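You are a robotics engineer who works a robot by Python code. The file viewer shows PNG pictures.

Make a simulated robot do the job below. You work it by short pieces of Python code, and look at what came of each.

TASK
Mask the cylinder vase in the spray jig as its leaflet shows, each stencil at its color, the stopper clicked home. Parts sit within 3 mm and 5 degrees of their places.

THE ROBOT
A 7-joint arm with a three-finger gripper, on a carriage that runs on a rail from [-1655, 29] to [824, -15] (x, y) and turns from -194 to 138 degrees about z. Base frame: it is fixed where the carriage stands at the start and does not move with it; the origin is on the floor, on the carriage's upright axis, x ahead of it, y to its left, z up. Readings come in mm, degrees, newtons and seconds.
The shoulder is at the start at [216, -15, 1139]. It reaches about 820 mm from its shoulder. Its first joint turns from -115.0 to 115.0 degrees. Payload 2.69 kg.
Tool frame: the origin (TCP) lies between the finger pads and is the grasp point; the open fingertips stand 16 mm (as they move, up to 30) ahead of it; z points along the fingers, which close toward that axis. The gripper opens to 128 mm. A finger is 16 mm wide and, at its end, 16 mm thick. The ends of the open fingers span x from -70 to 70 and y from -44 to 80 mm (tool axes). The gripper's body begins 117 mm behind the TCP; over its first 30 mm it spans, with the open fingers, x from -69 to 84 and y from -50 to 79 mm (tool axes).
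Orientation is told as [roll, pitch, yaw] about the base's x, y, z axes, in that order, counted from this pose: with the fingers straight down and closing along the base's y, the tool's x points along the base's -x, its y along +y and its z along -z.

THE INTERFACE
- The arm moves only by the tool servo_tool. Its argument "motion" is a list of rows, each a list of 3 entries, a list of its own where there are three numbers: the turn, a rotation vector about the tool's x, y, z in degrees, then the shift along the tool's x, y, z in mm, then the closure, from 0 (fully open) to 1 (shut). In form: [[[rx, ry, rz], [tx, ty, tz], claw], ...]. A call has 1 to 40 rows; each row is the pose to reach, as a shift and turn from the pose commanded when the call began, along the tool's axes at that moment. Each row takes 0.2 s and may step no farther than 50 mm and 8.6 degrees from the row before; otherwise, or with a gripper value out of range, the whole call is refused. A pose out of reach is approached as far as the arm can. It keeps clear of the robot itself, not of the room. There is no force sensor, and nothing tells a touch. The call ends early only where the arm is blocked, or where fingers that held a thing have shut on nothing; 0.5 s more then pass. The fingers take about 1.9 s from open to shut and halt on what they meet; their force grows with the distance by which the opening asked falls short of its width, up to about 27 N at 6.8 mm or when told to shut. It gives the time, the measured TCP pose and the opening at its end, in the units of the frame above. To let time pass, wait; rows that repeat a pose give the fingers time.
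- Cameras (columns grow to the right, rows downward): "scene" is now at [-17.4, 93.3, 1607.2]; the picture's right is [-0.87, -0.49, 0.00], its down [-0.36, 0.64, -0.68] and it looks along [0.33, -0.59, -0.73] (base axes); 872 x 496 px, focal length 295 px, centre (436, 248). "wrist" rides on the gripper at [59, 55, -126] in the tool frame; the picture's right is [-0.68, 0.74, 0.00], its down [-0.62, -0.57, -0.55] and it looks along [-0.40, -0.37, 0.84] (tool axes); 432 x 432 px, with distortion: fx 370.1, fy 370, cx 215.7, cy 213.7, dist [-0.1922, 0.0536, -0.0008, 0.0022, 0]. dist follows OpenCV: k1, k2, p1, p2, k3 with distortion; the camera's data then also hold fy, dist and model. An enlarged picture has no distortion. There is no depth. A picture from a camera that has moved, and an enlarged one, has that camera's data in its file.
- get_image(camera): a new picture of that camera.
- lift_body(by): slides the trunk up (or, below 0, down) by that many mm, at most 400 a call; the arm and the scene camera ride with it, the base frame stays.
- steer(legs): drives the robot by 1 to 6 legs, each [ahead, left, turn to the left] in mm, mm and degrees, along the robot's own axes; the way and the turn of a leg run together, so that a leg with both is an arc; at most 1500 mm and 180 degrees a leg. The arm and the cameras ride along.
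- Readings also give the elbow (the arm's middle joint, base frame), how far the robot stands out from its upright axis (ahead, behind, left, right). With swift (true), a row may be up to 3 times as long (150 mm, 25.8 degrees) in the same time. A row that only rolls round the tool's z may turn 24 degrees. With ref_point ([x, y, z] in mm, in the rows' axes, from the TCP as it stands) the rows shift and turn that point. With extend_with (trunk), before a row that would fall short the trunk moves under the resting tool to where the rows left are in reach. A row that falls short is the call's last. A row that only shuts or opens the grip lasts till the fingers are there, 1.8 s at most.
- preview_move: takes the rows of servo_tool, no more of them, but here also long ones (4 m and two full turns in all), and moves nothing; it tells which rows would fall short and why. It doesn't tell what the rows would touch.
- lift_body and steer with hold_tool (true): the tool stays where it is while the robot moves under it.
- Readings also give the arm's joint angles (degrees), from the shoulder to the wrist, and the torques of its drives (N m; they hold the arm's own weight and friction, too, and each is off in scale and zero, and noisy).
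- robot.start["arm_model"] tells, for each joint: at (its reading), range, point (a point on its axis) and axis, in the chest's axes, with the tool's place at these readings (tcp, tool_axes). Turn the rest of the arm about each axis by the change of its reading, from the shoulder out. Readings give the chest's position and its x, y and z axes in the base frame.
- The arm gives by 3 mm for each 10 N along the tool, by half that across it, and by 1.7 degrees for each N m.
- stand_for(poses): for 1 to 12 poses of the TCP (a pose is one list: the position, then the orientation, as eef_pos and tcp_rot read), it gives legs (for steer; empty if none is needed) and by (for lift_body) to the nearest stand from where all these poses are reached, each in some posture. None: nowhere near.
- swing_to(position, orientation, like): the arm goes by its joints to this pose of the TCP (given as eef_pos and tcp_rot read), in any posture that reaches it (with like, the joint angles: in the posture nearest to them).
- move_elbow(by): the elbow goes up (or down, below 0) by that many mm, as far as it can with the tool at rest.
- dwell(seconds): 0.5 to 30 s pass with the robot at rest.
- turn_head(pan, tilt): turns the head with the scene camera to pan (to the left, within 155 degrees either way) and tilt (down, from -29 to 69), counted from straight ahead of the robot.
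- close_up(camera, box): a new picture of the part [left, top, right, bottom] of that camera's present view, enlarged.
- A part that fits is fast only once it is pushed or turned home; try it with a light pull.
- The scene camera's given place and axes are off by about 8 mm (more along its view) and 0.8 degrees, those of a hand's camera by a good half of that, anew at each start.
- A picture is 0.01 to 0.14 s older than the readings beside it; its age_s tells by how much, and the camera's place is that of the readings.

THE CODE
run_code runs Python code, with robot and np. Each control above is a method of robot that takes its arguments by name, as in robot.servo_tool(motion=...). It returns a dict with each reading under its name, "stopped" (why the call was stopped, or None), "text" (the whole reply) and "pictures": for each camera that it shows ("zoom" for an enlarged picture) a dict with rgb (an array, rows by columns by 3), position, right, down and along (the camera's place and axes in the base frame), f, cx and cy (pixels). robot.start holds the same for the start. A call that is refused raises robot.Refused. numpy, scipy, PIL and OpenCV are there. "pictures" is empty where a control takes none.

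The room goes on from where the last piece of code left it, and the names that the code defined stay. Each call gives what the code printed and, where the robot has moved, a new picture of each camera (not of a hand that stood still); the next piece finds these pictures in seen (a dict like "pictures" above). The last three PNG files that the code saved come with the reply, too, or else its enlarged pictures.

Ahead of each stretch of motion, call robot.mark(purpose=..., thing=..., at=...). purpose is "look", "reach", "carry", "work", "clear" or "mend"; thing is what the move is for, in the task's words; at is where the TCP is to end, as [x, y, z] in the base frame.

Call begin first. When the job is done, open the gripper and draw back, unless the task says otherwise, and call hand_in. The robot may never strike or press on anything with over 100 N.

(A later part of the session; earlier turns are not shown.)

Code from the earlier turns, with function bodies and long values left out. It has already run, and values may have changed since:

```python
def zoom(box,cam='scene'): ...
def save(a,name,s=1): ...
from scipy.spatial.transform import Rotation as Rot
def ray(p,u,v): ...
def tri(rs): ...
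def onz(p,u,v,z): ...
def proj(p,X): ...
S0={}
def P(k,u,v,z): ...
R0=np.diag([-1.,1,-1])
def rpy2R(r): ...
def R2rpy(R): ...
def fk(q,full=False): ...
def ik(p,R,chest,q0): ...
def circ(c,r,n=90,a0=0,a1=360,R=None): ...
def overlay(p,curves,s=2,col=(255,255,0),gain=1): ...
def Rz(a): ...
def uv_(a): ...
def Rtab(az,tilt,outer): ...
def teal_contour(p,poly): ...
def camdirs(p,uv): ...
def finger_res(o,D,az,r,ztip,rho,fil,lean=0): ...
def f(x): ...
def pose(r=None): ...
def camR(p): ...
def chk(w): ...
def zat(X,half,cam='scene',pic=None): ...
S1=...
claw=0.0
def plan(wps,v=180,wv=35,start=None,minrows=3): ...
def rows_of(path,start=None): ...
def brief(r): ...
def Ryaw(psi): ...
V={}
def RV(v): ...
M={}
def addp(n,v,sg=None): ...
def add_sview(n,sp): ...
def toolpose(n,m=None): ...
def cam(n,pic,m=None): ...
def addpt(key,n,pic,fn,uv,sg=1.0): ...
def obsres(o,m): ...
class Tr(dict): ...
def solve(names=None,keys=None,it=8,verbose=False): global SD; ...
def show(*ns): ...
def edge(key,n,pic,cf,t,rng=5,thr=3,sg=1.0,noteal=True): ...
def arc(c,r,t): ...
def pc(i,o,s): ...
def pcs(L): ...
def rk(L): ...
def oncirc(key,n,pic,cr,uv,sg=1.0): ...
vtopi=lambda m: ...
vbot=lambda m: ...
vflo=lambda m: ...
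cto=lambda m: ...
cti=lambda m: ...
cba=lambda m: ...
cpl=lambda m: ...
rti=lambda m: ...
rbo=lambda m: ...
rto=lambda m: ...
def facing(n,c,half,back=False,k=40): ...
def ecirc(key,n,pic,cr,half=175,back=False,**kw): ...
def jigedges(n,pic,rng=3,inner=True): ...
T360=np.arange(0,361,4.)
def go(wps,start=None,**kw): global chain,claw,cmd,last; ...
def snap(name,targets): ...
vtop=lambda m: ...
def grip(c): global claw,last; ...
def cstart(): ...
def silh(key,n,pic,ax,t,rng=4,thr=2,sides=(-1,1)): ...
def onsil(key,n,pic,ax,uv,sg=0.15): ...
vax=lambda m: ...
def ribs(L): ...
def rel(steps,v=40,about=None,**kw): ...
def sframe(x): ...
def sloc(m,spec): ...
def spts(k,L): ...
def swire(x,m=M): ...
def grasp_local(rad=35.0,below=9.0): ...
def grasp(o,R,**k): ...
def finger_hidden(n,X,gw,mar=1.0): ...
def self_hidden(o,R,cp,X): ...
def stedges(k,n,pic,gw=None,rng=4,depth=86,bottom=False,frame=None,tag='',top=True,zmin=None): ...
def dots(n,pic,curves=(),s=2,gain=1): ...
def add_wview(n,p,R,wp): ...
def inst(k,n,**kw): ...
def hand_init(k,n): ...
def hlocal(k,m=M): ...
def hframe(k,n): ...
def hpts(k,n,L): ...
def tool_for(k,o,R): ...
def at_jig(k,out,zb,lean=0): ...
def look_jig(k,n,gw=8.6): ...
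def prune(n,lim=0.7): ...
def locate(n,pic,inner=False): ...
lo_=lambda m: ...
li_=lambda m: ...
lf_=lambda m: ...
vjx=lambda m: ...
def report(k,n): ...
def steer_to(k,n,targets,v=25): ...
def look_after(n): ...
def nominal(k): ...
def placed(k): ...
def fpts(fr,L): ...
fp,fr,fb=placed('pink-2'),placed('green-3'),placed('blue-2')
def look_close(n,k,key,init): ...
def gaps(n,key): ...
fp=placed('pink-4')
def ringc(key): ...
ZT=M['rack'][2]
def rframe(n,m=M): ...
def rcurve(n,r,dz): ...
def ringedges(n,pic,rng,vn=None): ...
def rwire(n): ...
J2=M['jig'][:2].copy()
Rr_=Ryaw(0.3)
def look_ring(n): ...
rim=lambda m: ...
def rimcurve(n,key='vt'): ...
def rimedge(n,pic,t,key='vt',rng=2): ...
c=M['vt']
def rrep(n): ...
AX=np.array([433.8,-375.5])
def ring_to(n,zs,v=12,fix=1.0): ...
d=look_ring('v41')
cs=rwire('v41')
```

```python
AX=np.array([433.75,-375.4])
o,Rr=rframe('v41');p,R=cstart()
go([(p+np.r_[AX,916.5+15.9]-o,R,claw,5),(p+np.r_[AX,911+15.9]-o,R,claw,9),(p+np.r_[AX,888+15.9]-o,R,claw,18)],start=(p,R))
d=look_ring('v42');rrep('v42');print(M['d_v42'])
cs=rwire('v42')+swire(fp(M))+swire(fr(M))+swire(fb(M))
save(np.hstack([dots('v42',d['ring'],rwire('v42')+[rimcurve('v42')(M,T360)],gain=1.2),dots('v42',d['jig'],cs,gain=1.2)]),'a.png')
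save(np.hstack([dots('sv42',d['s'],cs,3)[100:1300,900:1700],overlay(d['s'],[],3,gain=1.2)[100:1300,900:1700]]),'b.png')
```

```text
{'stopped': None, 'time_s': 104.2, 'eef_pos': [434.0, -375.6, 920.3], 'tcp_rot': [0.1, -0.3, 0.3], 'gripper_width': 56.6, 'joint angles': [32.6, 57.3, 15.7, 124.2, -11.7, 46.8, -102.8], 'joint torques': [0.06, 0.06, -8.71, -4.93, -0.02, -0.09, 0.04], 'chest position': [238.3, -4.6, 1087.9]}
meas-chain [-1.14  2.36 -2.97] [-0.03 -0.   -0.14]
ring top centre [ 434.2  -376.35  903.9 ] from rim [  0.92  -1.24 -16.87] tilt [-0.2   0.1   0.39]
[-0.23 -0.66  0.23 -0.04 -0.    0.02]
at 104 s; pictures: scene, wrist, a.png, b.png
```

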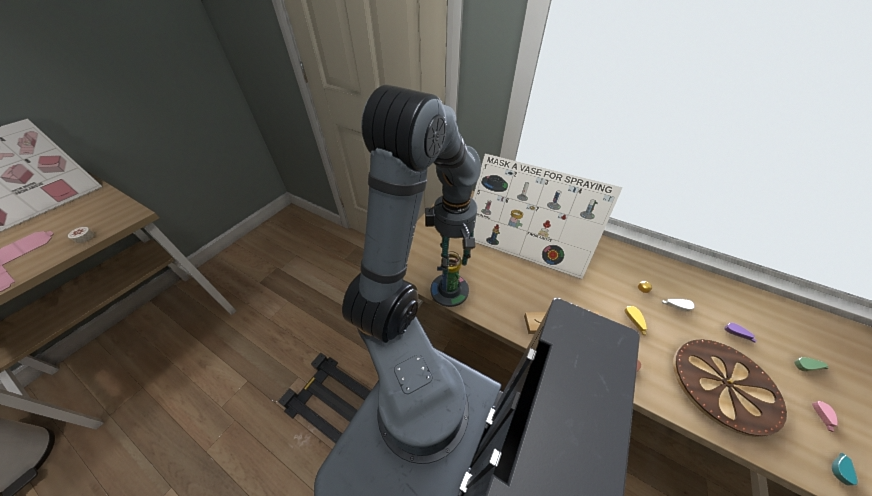

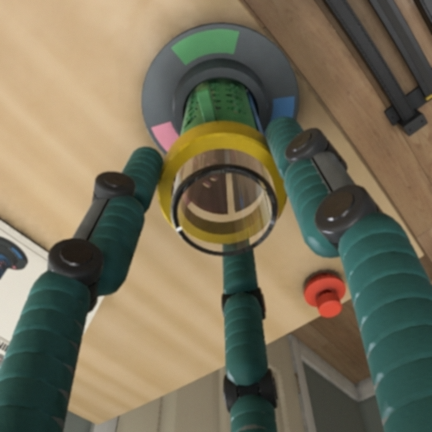

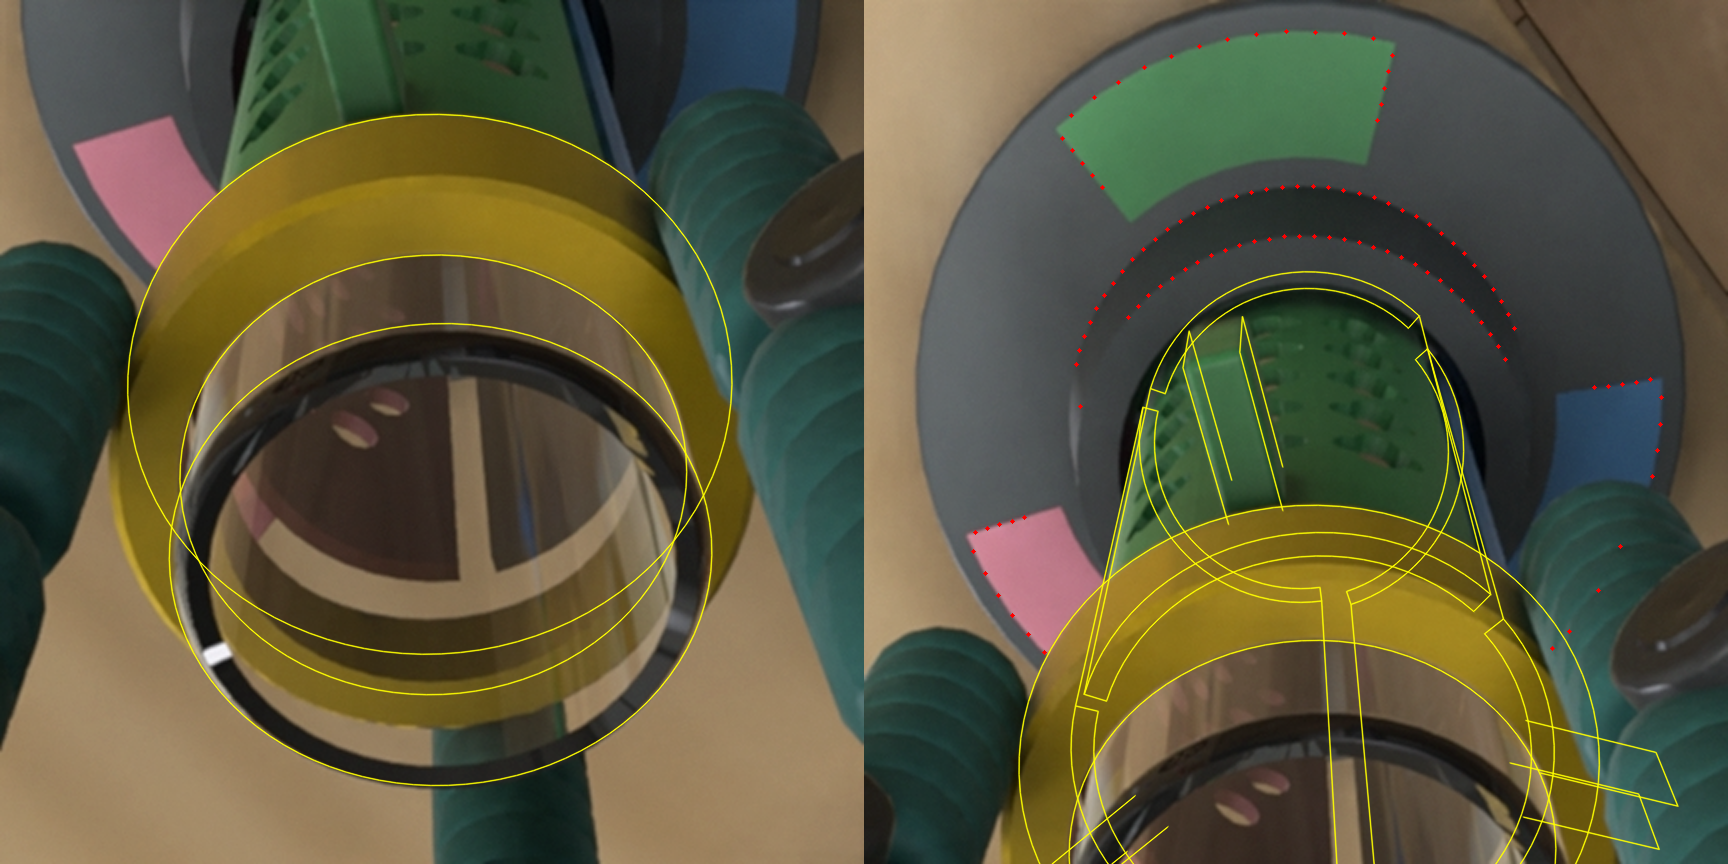

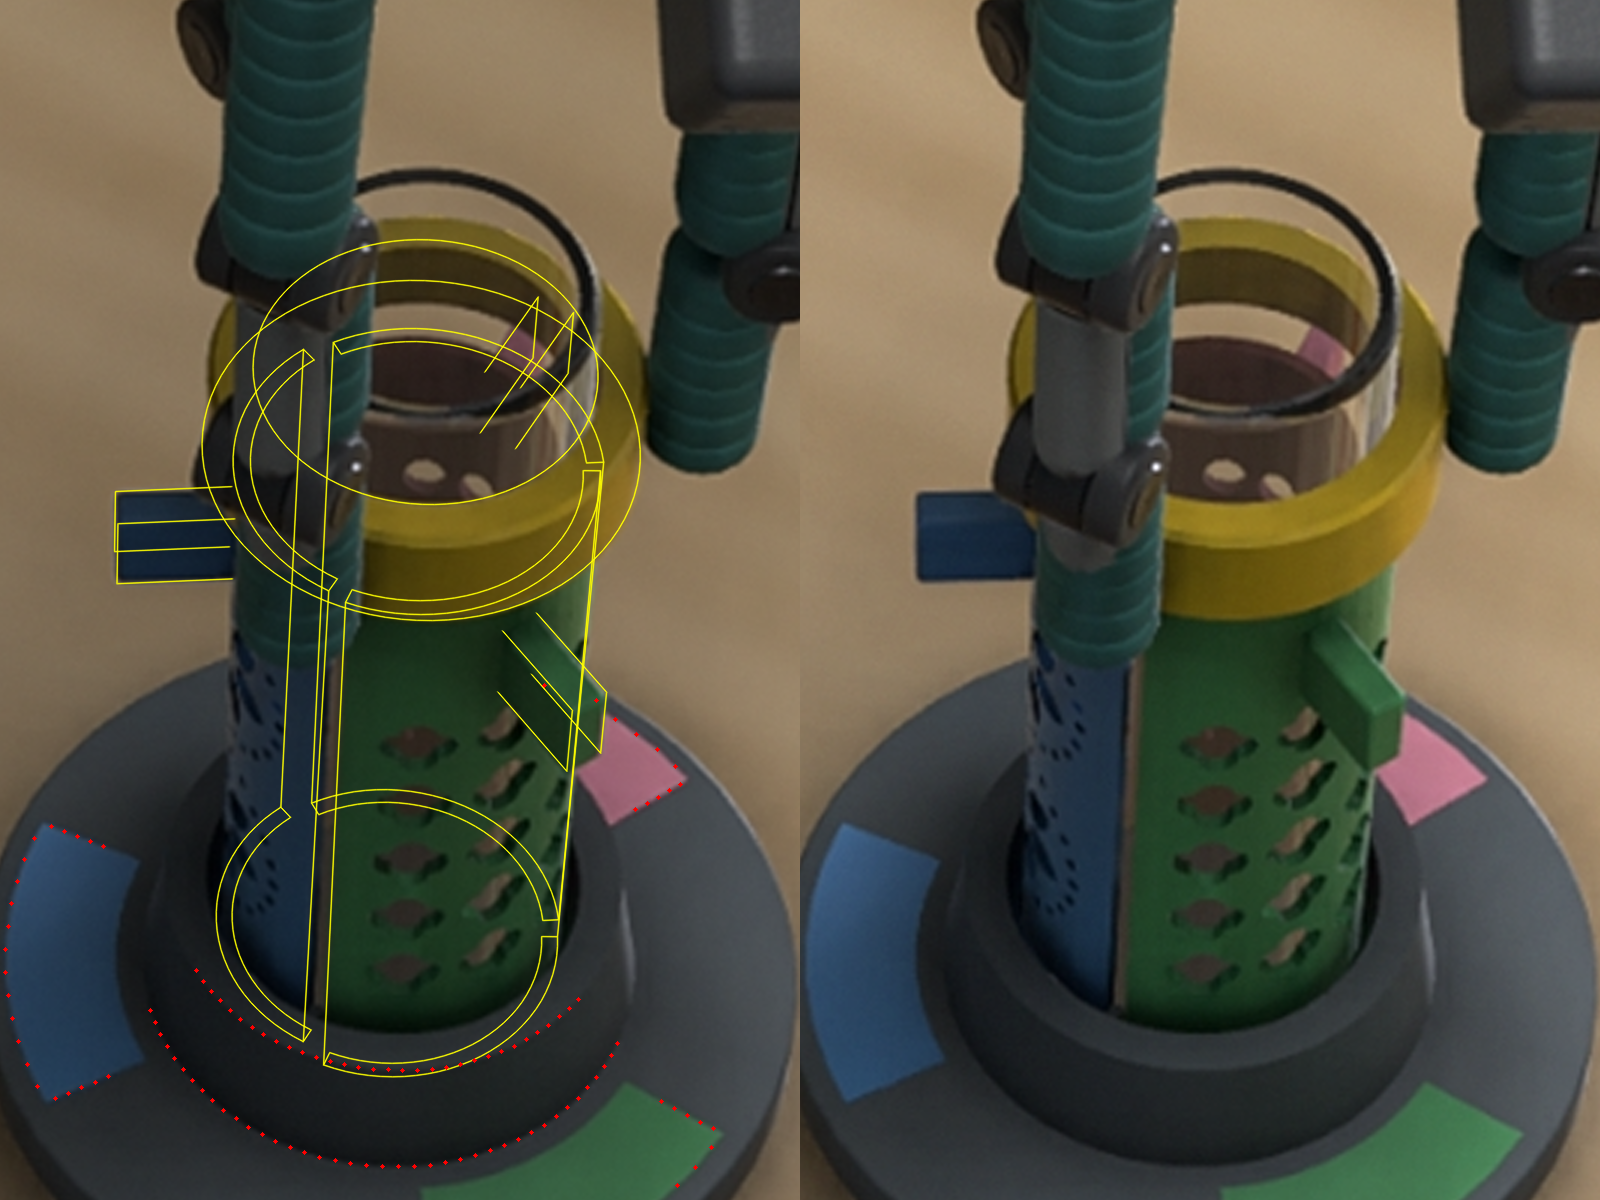

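```python
AX=np.array([434.0,-375.8])
ring_to('v42',[885.5,880.3],v=8,fix=0)
d=look_ring('v43');rrep('v43');print(M['d_v43'])
cs=rwire('v43')+swire(fp(M))+swire(fr(M))+swire(fb(M))
save(np.hstack([dots('v43',d['ring'],rwire('v43'),gain=1.4),dots('v43',d['jig'],cs,gain=1.2)]),'a.png')
save(np.hstack([dots('sv43',d['s'],cs,3)[100:1300,900:1700],overlay(d['s'],[],3,gain=1.2)[100:1300,900:1700]]),'b.png')
```

```text
{'stopped': None, 'time_s': 105.7, 'eef_pos': [434.2, -375.0, 911.5], 'tcp_rot': [0.2, -0.3, 0.4], 'gripper_width': 56.6, 'joint angles': [32.2, 57.7, 16.6, 125.1, -11.2, 44.6, -102.1], 'joint torques': [0.03, 0.31, -8.98, -4.75, -0.03, -0.05, 0.11], 'chest position': [238.3, -4.6, 1087.9]}
meas-chain [-0.74  2.42 -4.06] [ 0.07 -0.   -0.04]
ring top centre [ 434.93 -375.13  896.1 ] from rim [  1.65  -0.02 -24.67] tilt [-0.16  0.12  0.46]
[-0.1   0.07  0.87 -0.   -0.   -0.  ]
at 106 s; pictures: scene, wrist, a.png, b.png
```

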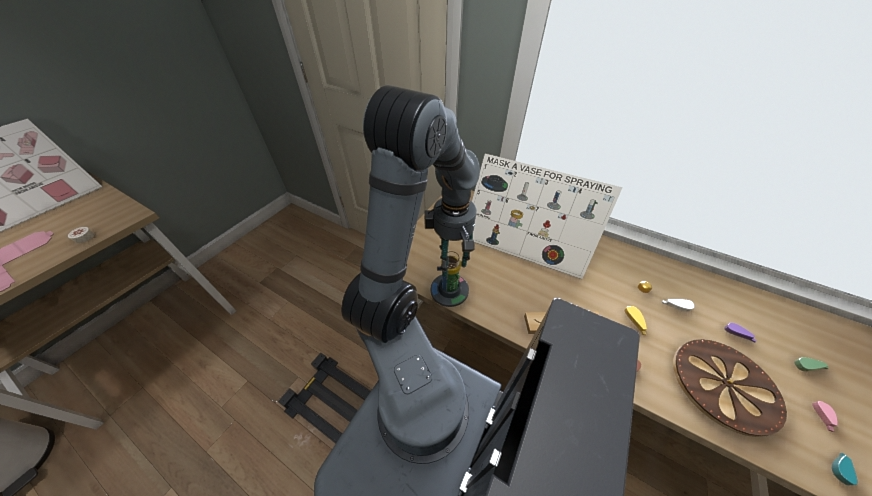

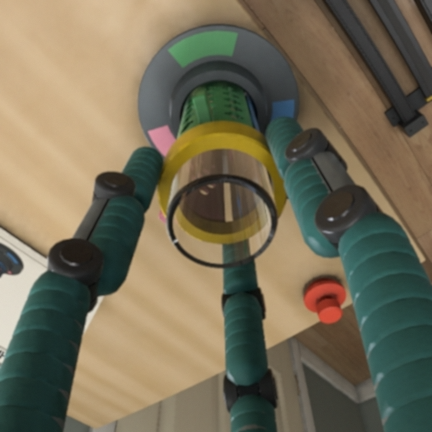

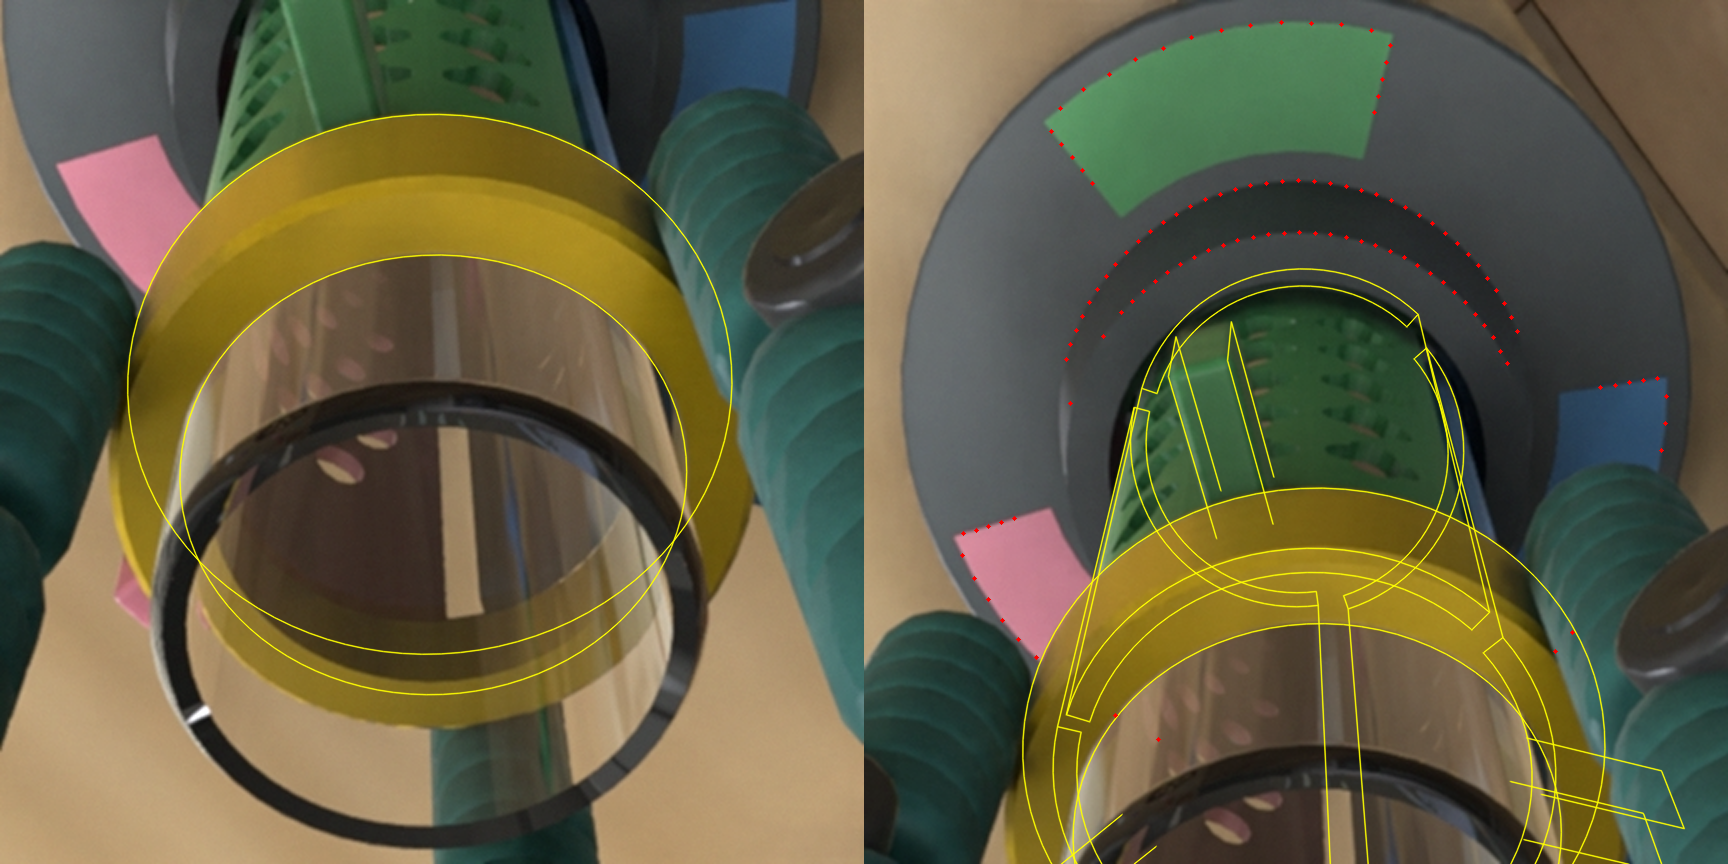

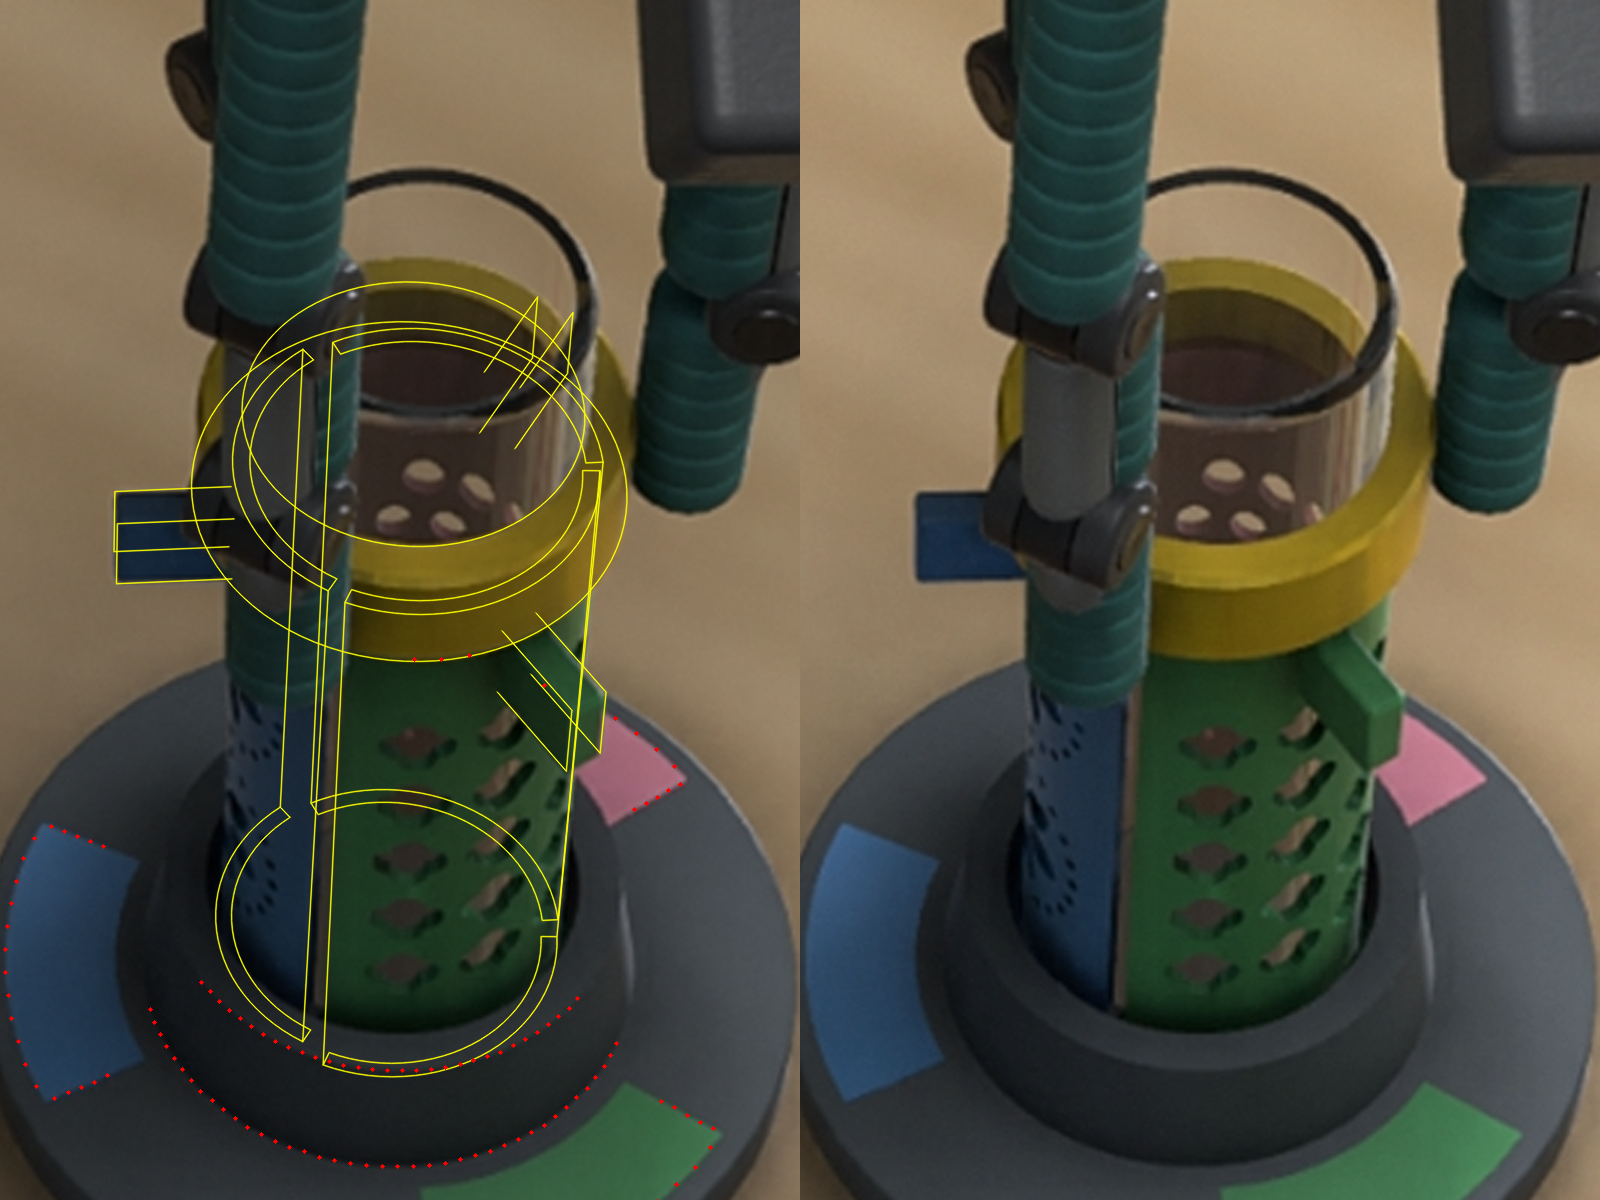

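```python
robot.mark(purpose='work',thing='yellow ring',at=[*J2,911])
AX=np.array([434.3,-375.4])
ring_to('v43',[877.0],v=8,fix=0)
d=look_ring('v44');rrep('v44');print(M['d_v44'])
cs=rwire('v44')+swire(fp(M))+swire(fr(M))+swire(fb(M))
save(np.hstack([dots('v44',d['ring'],rwire('v44'),gain=1.4),dots('v44',d['jig'],cs,gain=1.2)]),'a.png')
d['stop']=zat([655,-425,780],36,'wrist',cam('v44',d['w']));d['sstop']=zat([655,-425,780],14,pic=cam('sv44',d['sp']))
save(np.hstack([overlay(d['stop'],[]),overlay(V['v40']['stop'],[])]),'b.png')
```

```text
{'stopped': None, 'time_s': 106.9, 'eef_pos': [433.2, -375.4, 909.9], 'tcp_rot': [0.2, -0.3, 0.3], 'gripper_width': 56.6, 'joint angles': [32.4, 57.8, 17.1, 125.1, -10.8, 44.2, -102.4], 'joint torques': [0.76, -0.1, -7.62, -4.87, -0.21, -0.21, 0.08], 'chest position': [238.2, -4.3, 1088.0]}
meas-chain [-1.11  2.29 -2.46] [ 0.07 -0.   -0.14]
ring top centre [ 433.79 -375.44  893.72] from rim [  0.5   -0.33 -27.05] tilt [-0.09  0.06  0.4 ]
[ 0.03 -0.06  0.31  0.   -0.01  0.04]
at 107 s; pictures: scene, wrist, a.png, b.png
```

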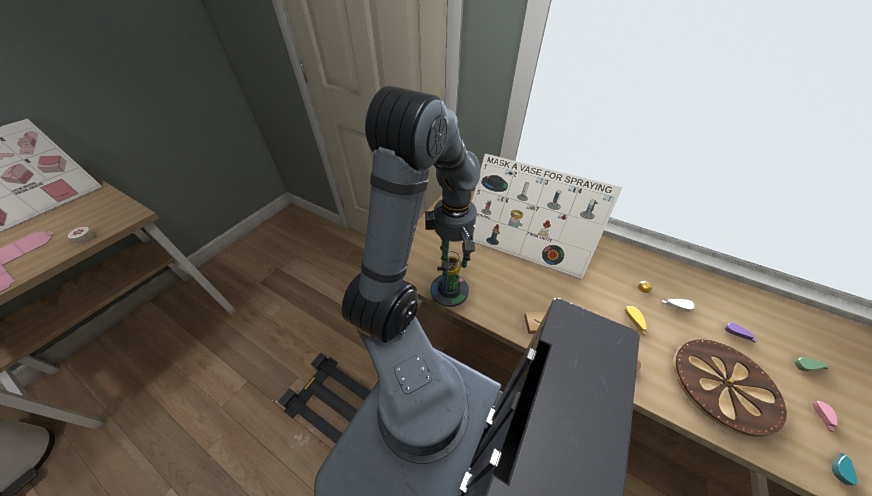

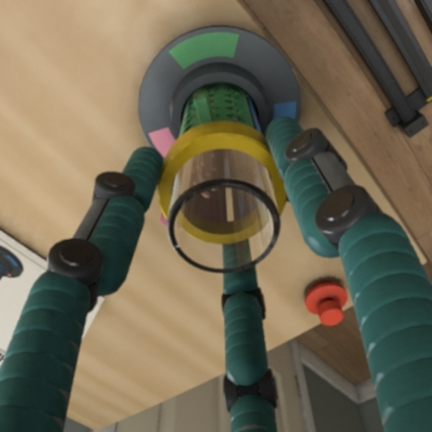

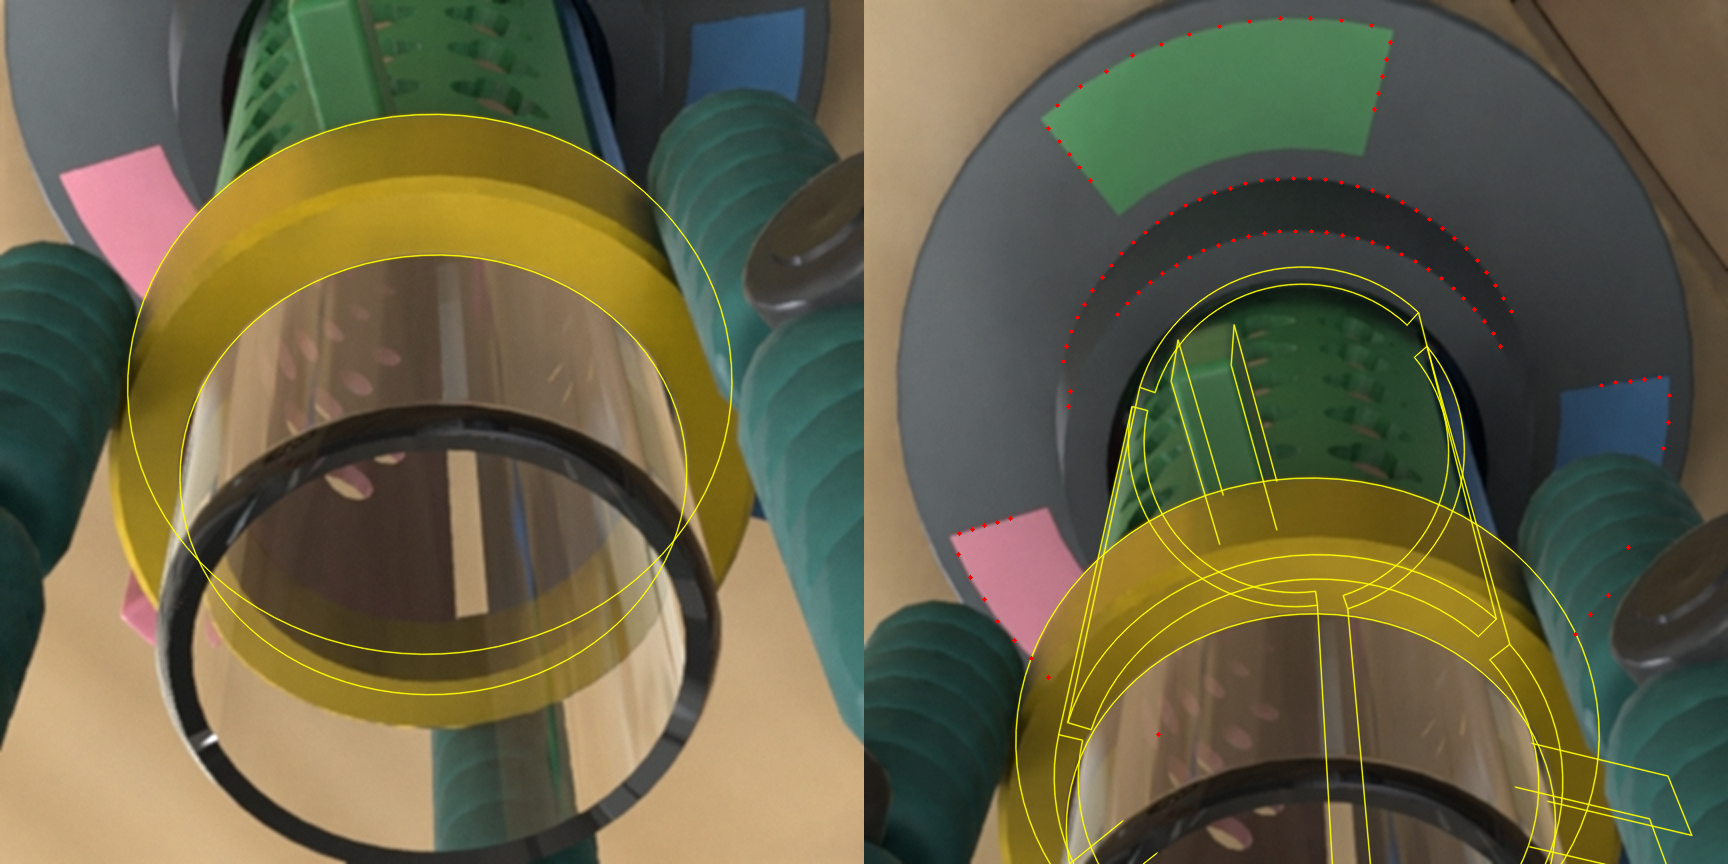

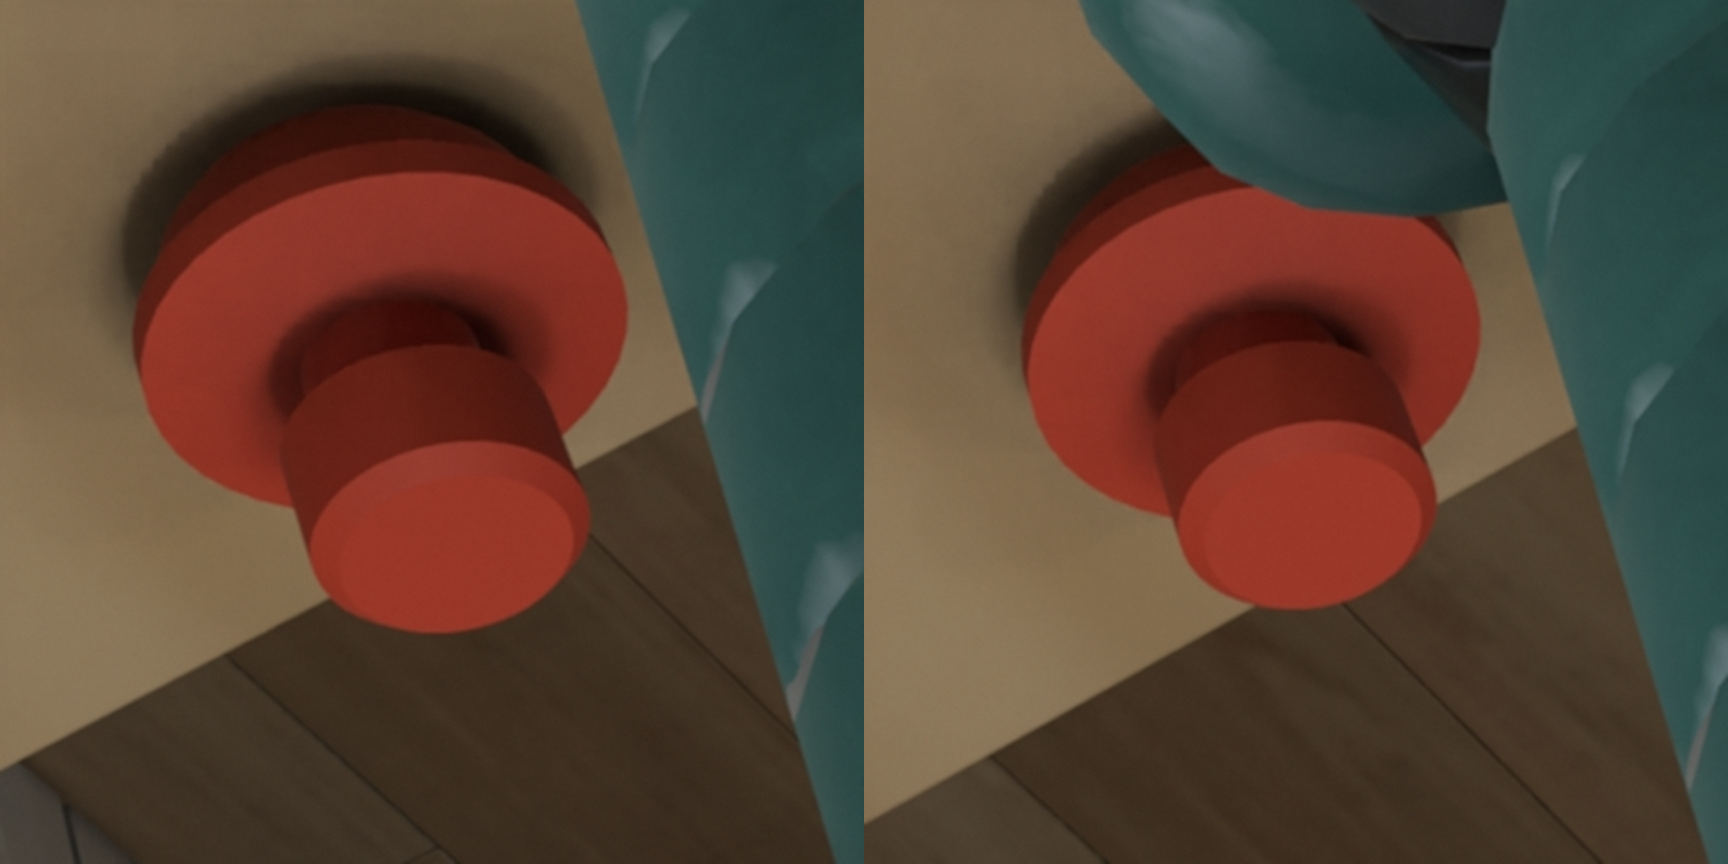

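```python
addp('stop0',[655,-425]);addp('sr',[22,12,10,16]);addp('sz',[12,16,24,36,38])
# radii: flange, knob, knob top, plug end ; heights: flange under, flange top, knob under, knob shoulder, top
SC=dict(fu=(0,0),ft=(0,1),ku=(1,2),ks=(1,3),kt=(2,4),pl=(3,None))
def sc_(k,key='stop0'):
    i,j=SC[k];return lambda m:(np.r_[m[key],m['rack'][2]+(0 if j is None else m['sz'][j])],m['sr'][i])
z44=d['stop'];z34=V['v34']['stop']
oncirc('st.ft_v44','v44',z44,sc_('ft'),np.array([(141,365),(420,172),(628,312),(230,489),(590,404)])/2)
oncirc('st.kt_v44','v44',z44,sc_('kt'),np.array([(340,562),(470,475),(573,540),(440,632)])/2)
oncirc('st.ks_v44','v44',z44,sc_('ks'),np.array([(310,550),(470,441),(591,520)])/2)
oncirc('st.ku_v44','v44',z44,sc_('ku'),np.array([(440,344),(320,385),(515,365)])/2)
oncirc('st.fu_v44','v44',z44,sc_('fu'),np.array([(410,139),(230,190)])/2)
oncirc('st.pl_v44','v44',z44,sc_('pl'),np.array([(365,105)])/2)
oncirc('st.ft_v34','v34',z34,sc_('ft'),(np.array([(1073,350),(1330,183),(1557,320),(1140,462)])-[864,0])/2)
oncirc('st.kt_v34','v34',z34,sc_('kt'),(np.array([(1214,577),(1335,500),(1447,568),(1322,646)])-[864,0])/2)
oncirc('st.ft_v1','v1',V['v1']['stop'],sc_('ft'),(np.array([(1100,336),(1280,490),(1020,803),(900,762)])-[864,0])/2)
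oncirc('st.kt_v1','v1',V['v1']['stop'],sc_('kt'),(np.array([(1022,640),(1160,518),(1075,552)])-[864,0])/2)
solve(['stop0','sr','sz'])
def stopedges(n,pic,key='stop0',rng=3):
    for k,h in (('ft',110),('kt',170),('ks',90),('ku',50),('fu',45)): ecirc(f'st.{k}_{n}',n,pic,sc_(k,key),h,rng=rng,thr=2)
for n,pic in(('v44',z44),('v34',z34),('v40',V['v40']['stop']),('s1',S1['stop']),('s0',S0['stop'])): stopedges(n,pic,rng=3 if n[0]=='v' else 2)
solve(['stop0','sr','sz','d_v44','d_v34','d_v40']);show('stop0','sr','sz')
cs=[arc(*sc_(k)(M),T360) for k in SC]
save(np.hstack([dots('v44',z44,cs),dots('v34',z34,cs)]),'a.png')
```

```text
stop0 [ 651.34 -424.52] +- [0.09 0.09]
sr [22.02 12.07 10.04 15.15] +- [0.04 0.06 0.03 0.29]
sz [11.78 15.81 26.9  37.93 39.98] +- [0.15 0.16 0.16 0.16 0.14]
at 107 s; pictures: a.png
```

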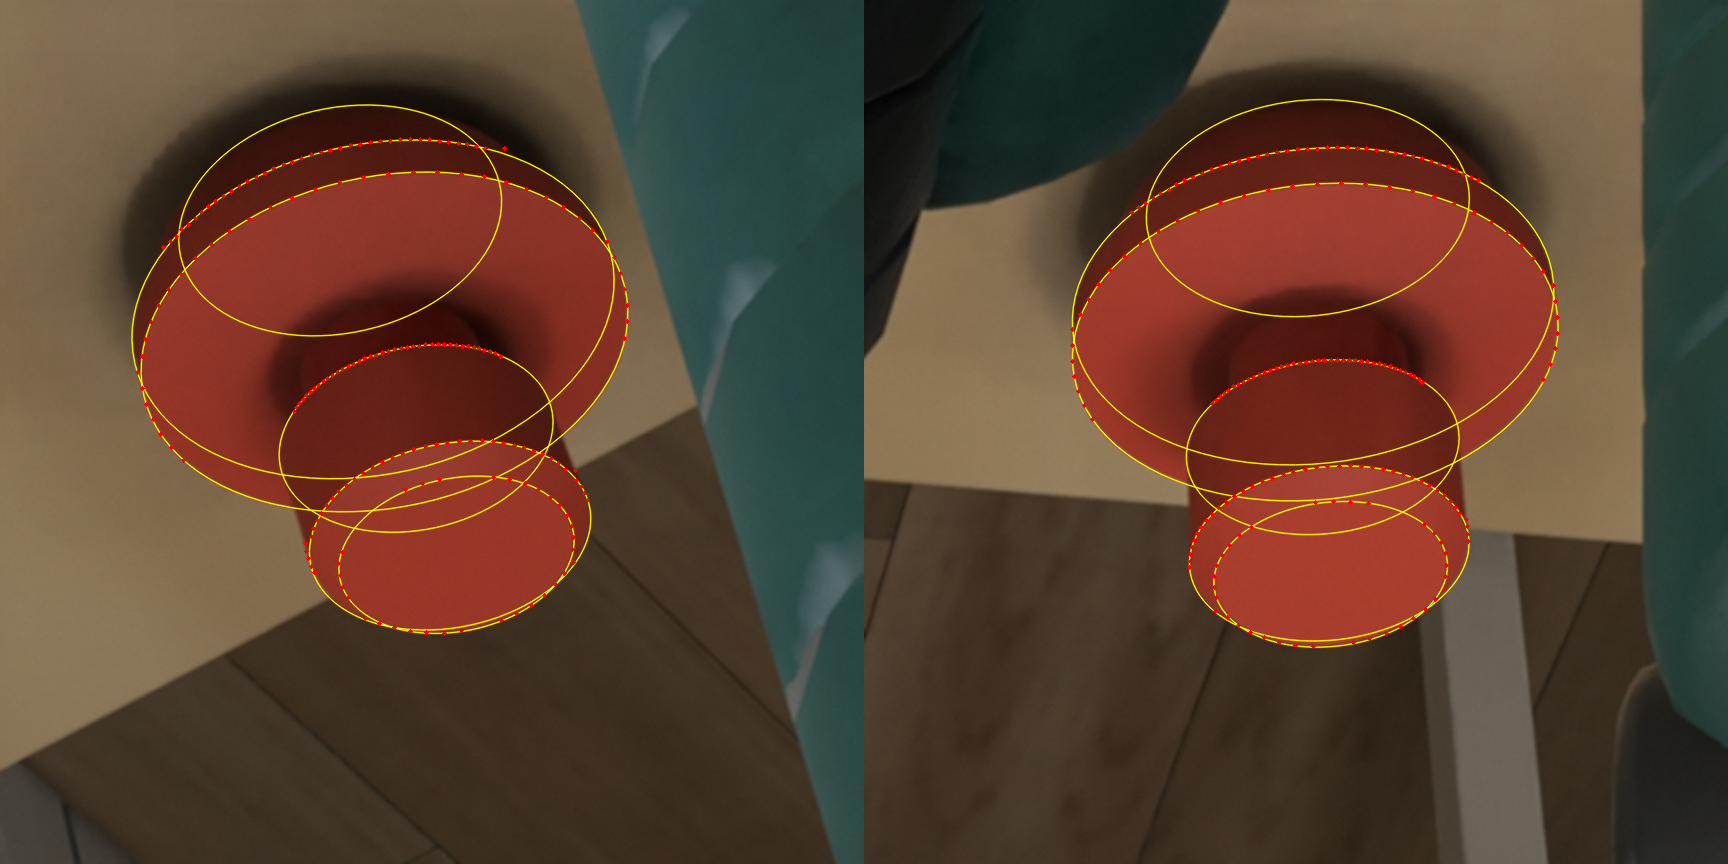

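```python
robot.mark(purpose='clear',thing='yellow ring',at=[*J2,968])
grip(0.47)
go([(np.r_[J2,968],Ryaw(0.3),0.47)],start=cstart(),v=100)
d=look_after('v45');d['top']=zat(M['jig'][:3]+[0,0,122],80,'wrist',cam('v45',d['w']))
robot.mark(purpose='reach',thing='stopper',at=[*M['stop0'],ZT+46.8])
go([([535,-398,962],Ryaw(0.3),0.55),([640,-422,875],Ryaw(0.3),0.66),(np.r_[M['stop0'],840],Ryaw(0.3),0.66,90)],start=cstart(),v=180)
d=snap('v46',dict(stop=(np.r_[M['stop0'],780],58)))
for rng in (9,3): stopedges('v46',d['stop'],rng=rng);solve(['d_v46','stop0'])
show('d_v46','stop0');print(toolpose('v46')[0],R2rpy(toolpose('v46')[1]))
save(np.hstack([overlay(V['v45']['top'],[],gain=1.3),dots('v46',d['stop'],[arc(*sc_(k)(M),T360) for k in('ft','kt')])]),'a.png')
save(overlay(V['v45']['s'],[],3,gain=1.2)[100:1300,900:1700],'b.png')
```

```text
{'stopped': None, 'time_s': 107.7, 'eef_pos': [432.9, -374.9, 909.6], 'tcp_rot': [0.3, -0.3, 0.3], 'gripper_width': 67.3, 'joint angles': [32.4, 57.8, 17.3, 125.2, -10.8, 44.0, -102.2], 'joint torques': [0.31, -0.03, -8.98, -4.73, -0.02, -0.13, 0.04], 'chest position': [238.2, -4.5, 1087.9]}
{'stopped': None, 'time_s': 109.1, 'eef_pos': [435.3, -375.7, 968.9], 'tcp_rot': [-0.2, 0.1, 0.4], 'gripper_width': 68.0, 'joint angles': [34.1, 54.7, 9.0, 119.9, -16.1, 59.6, -104.9], 'joint torques': [0.7, -0.72, -7.79, -6.3, -0.12, 0.03, -0.01], 'chest position': [238.2, -4.4, 1087.9]}
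meas-chain [ 0.3   1.79 -2.34] [-0.1   0.11 -0.02]
{'stopped': None, 'time_s': 111.6, 'eef_pos': [652.4, -424.4, 838.1], 'tcp_rot': [0.1, 0.2, 0.1], 'gripper_width': 43.3, 'joint angles': [23.5, 36.1, 45.6, 91.1, -13.6, 50.7, -72.7], 'joint torques': [-0.02, 0.56, -14.32, -4.98, 0.06, -0.16, -0.03], 'chest position': [238.3, -4.7, 1087.9]}
meas-chain [-0.    1.75 -5.09] [ 0.12  0.23 -0.3 ]
d_v46 [ 0.15  0.48  0.58  0.02  0.01 -0.  ] +- [0.12 0.11 0.28 0.08 0.08 0.09]
stop0 [ 651.34 -424.52] +- [0.02 0.02]
[ 652.58 -423.93  839.4 ] [0.13 0.23 0.1 ]
at 112 s; pictures: scene, wrist, a.png, b.png
```

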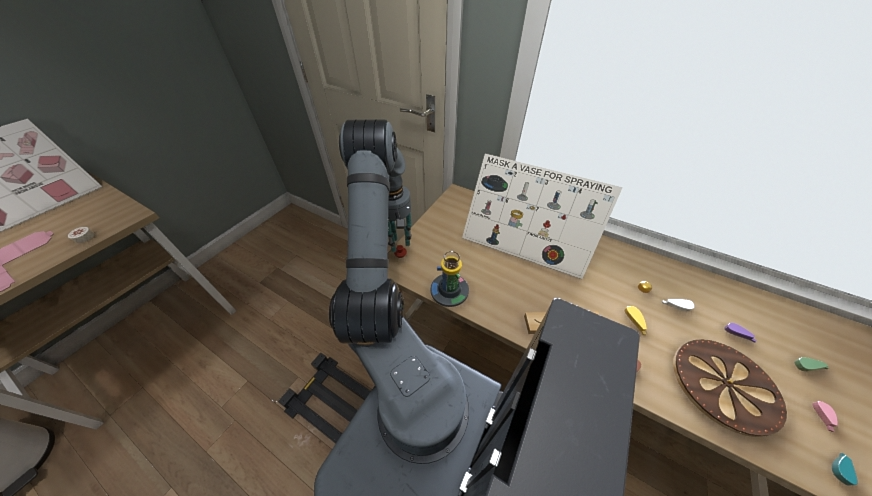

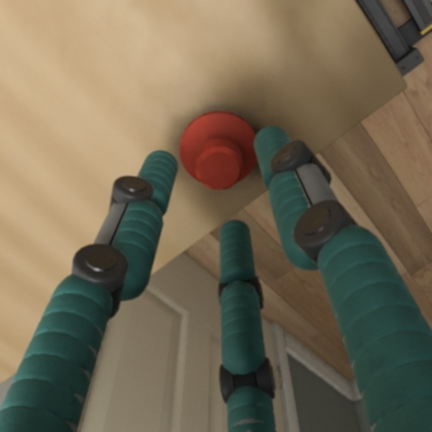

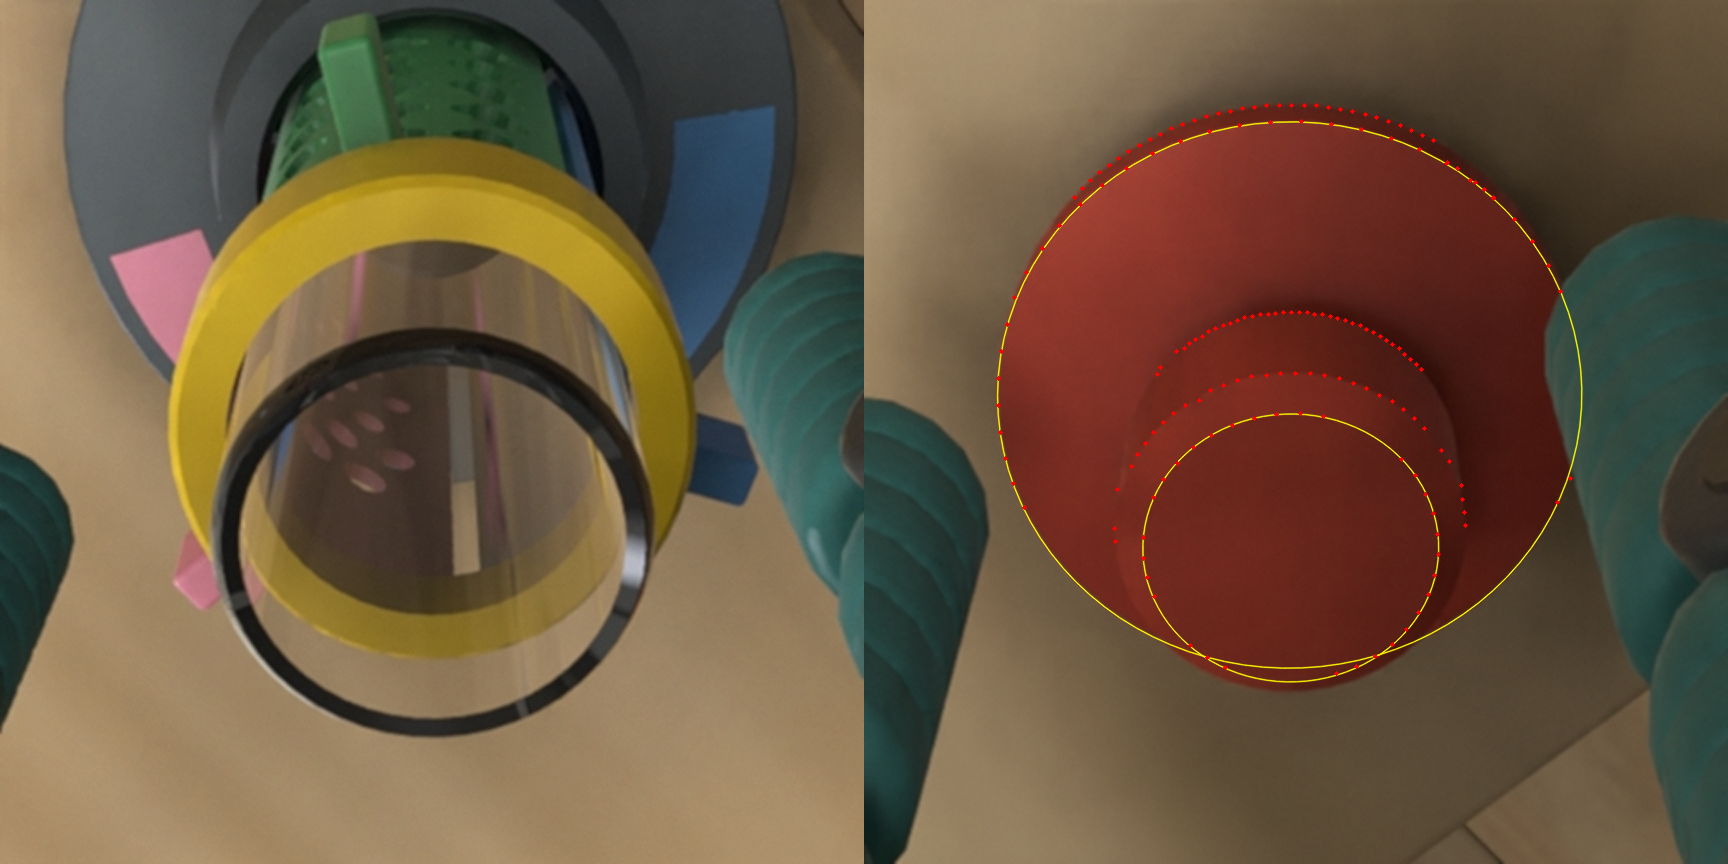

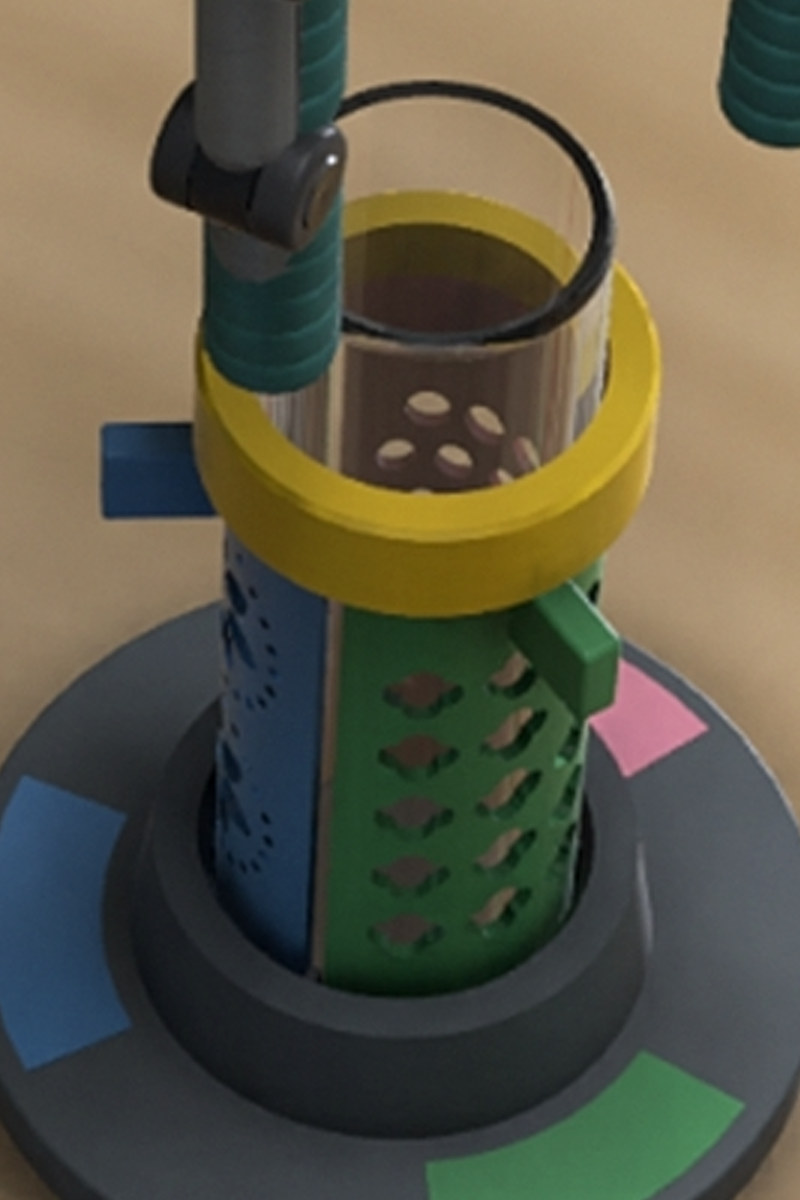

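```python
sp=robot.get_image(camera='scene')['pictures']['scene'];add_sview('sv46',sp);d['sp']=sp
d['s']=zat(M['jig'][:3]+[0,0,75],35,pic=cam('sv46',sp));locate('sv46',d['s'])
go([(np.r_[M['stop0'],ZT+47.6],Ryaw(0.3),0.70)],start=toolpose('v46'),v=50)
grip(0.875)
d=snap('v47',dict(stop=(np.r_[M['stop0'],780],68)))
p,R=toolpose('v47');addp('h_stop',[0,0,p[2]-ZT-32,0,0],[.5,.5,.8,1,1])
def tframe(n,m=M,key='h_stop'):
    p,R=toolpose(n,m);h=m[key];Rr=R@RV([h[3],h[4],0])@R0;return p+R@h[:3]-32*Rr[:,2],Rr
def tcurve(n,k,key='h_stop'):
    i,j=SC[k]
    def f(m,t):
        o,Rr=tframe(n,m,key);return arc([0,0,0 if j is None else m['sz'][j]],m['sr'][i],t)@Rr.T+o
    return f
def tedges(n,pic,rng,vn=None,key='h_stop'):
    vn=vn or n;o,Rr=tframe(n,M,key);c=Rr.T@(cam(vn,{})['position']-o);a=np.degrees(np.arctan2(c[1],c[0]))
    for k,h in (('ft',100),('kt',170),('ks',70),('ku',45),('fu',45)):
        t=a+np.linspace(-h,h,40)
        if vn==n: t=t[~finger_hidden(n,tcurve(n,k,key)(M,t),24,0)]
        if len(t)>2: edge(f'{key}.{k}_{vn}',vn,pic,tcurve(n,k,key),t,rng=rng,thr=2)
def twire(n,key='h_stop'): return [tcurve(n,k,key)(M,T360) for k in('ft','fu','kt')]
for rng in (8,3): tedges('v47',d['stop'],rng);solve(['h_stop'])
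show('h_stop');save(dots('v47',d['stop'],twire('v47'),gain=1.3),'a.png')
```

```text
{'stopped': None, 'time_s': 113.2, 'eef_pos': [652.2, -424.0, 807.8], 'tcp_rot': [-0.1, -0.4, 0.6], 'gripper_width': 40.2, 'joint angles': [23.0, 37.3, 49.5, 92.1, -11.0, 44.3, -72.8], 'joint torques': [0.32, 0.04, -14.03, -5.06, 0.0, -0.19, 0.02], 'chest position': [238.2, -4.5, 1087.9]}
meas-chain [ 0.89  2.83 -2.37] [ 0.05 -0.14 -0.  ]
{'stopped': None, 'time_s': 114.4, 'eef_pos': [652.2, -424.0, 807.7], 'tcp_rot': [-0.1, -0.4, 0.6], 'gripper_width': 23.4, 'joint angles': [23.0, 37.3, 49.5, 92.1, -11.0, 44.2, -72.8], 'joint torques': [0.22, -0.02, -14.12, -5.09, -0.05, -0.12, 0.03], 'chest position': [238.2, -4.6, 1087.9]}
h_stop [-0.36 -0.12 16.55 -0.12  0.75] +- [0.15 0.14 0.43 0.28 0.27]
at 114 s; pictures: scene, wrist, a.png
```

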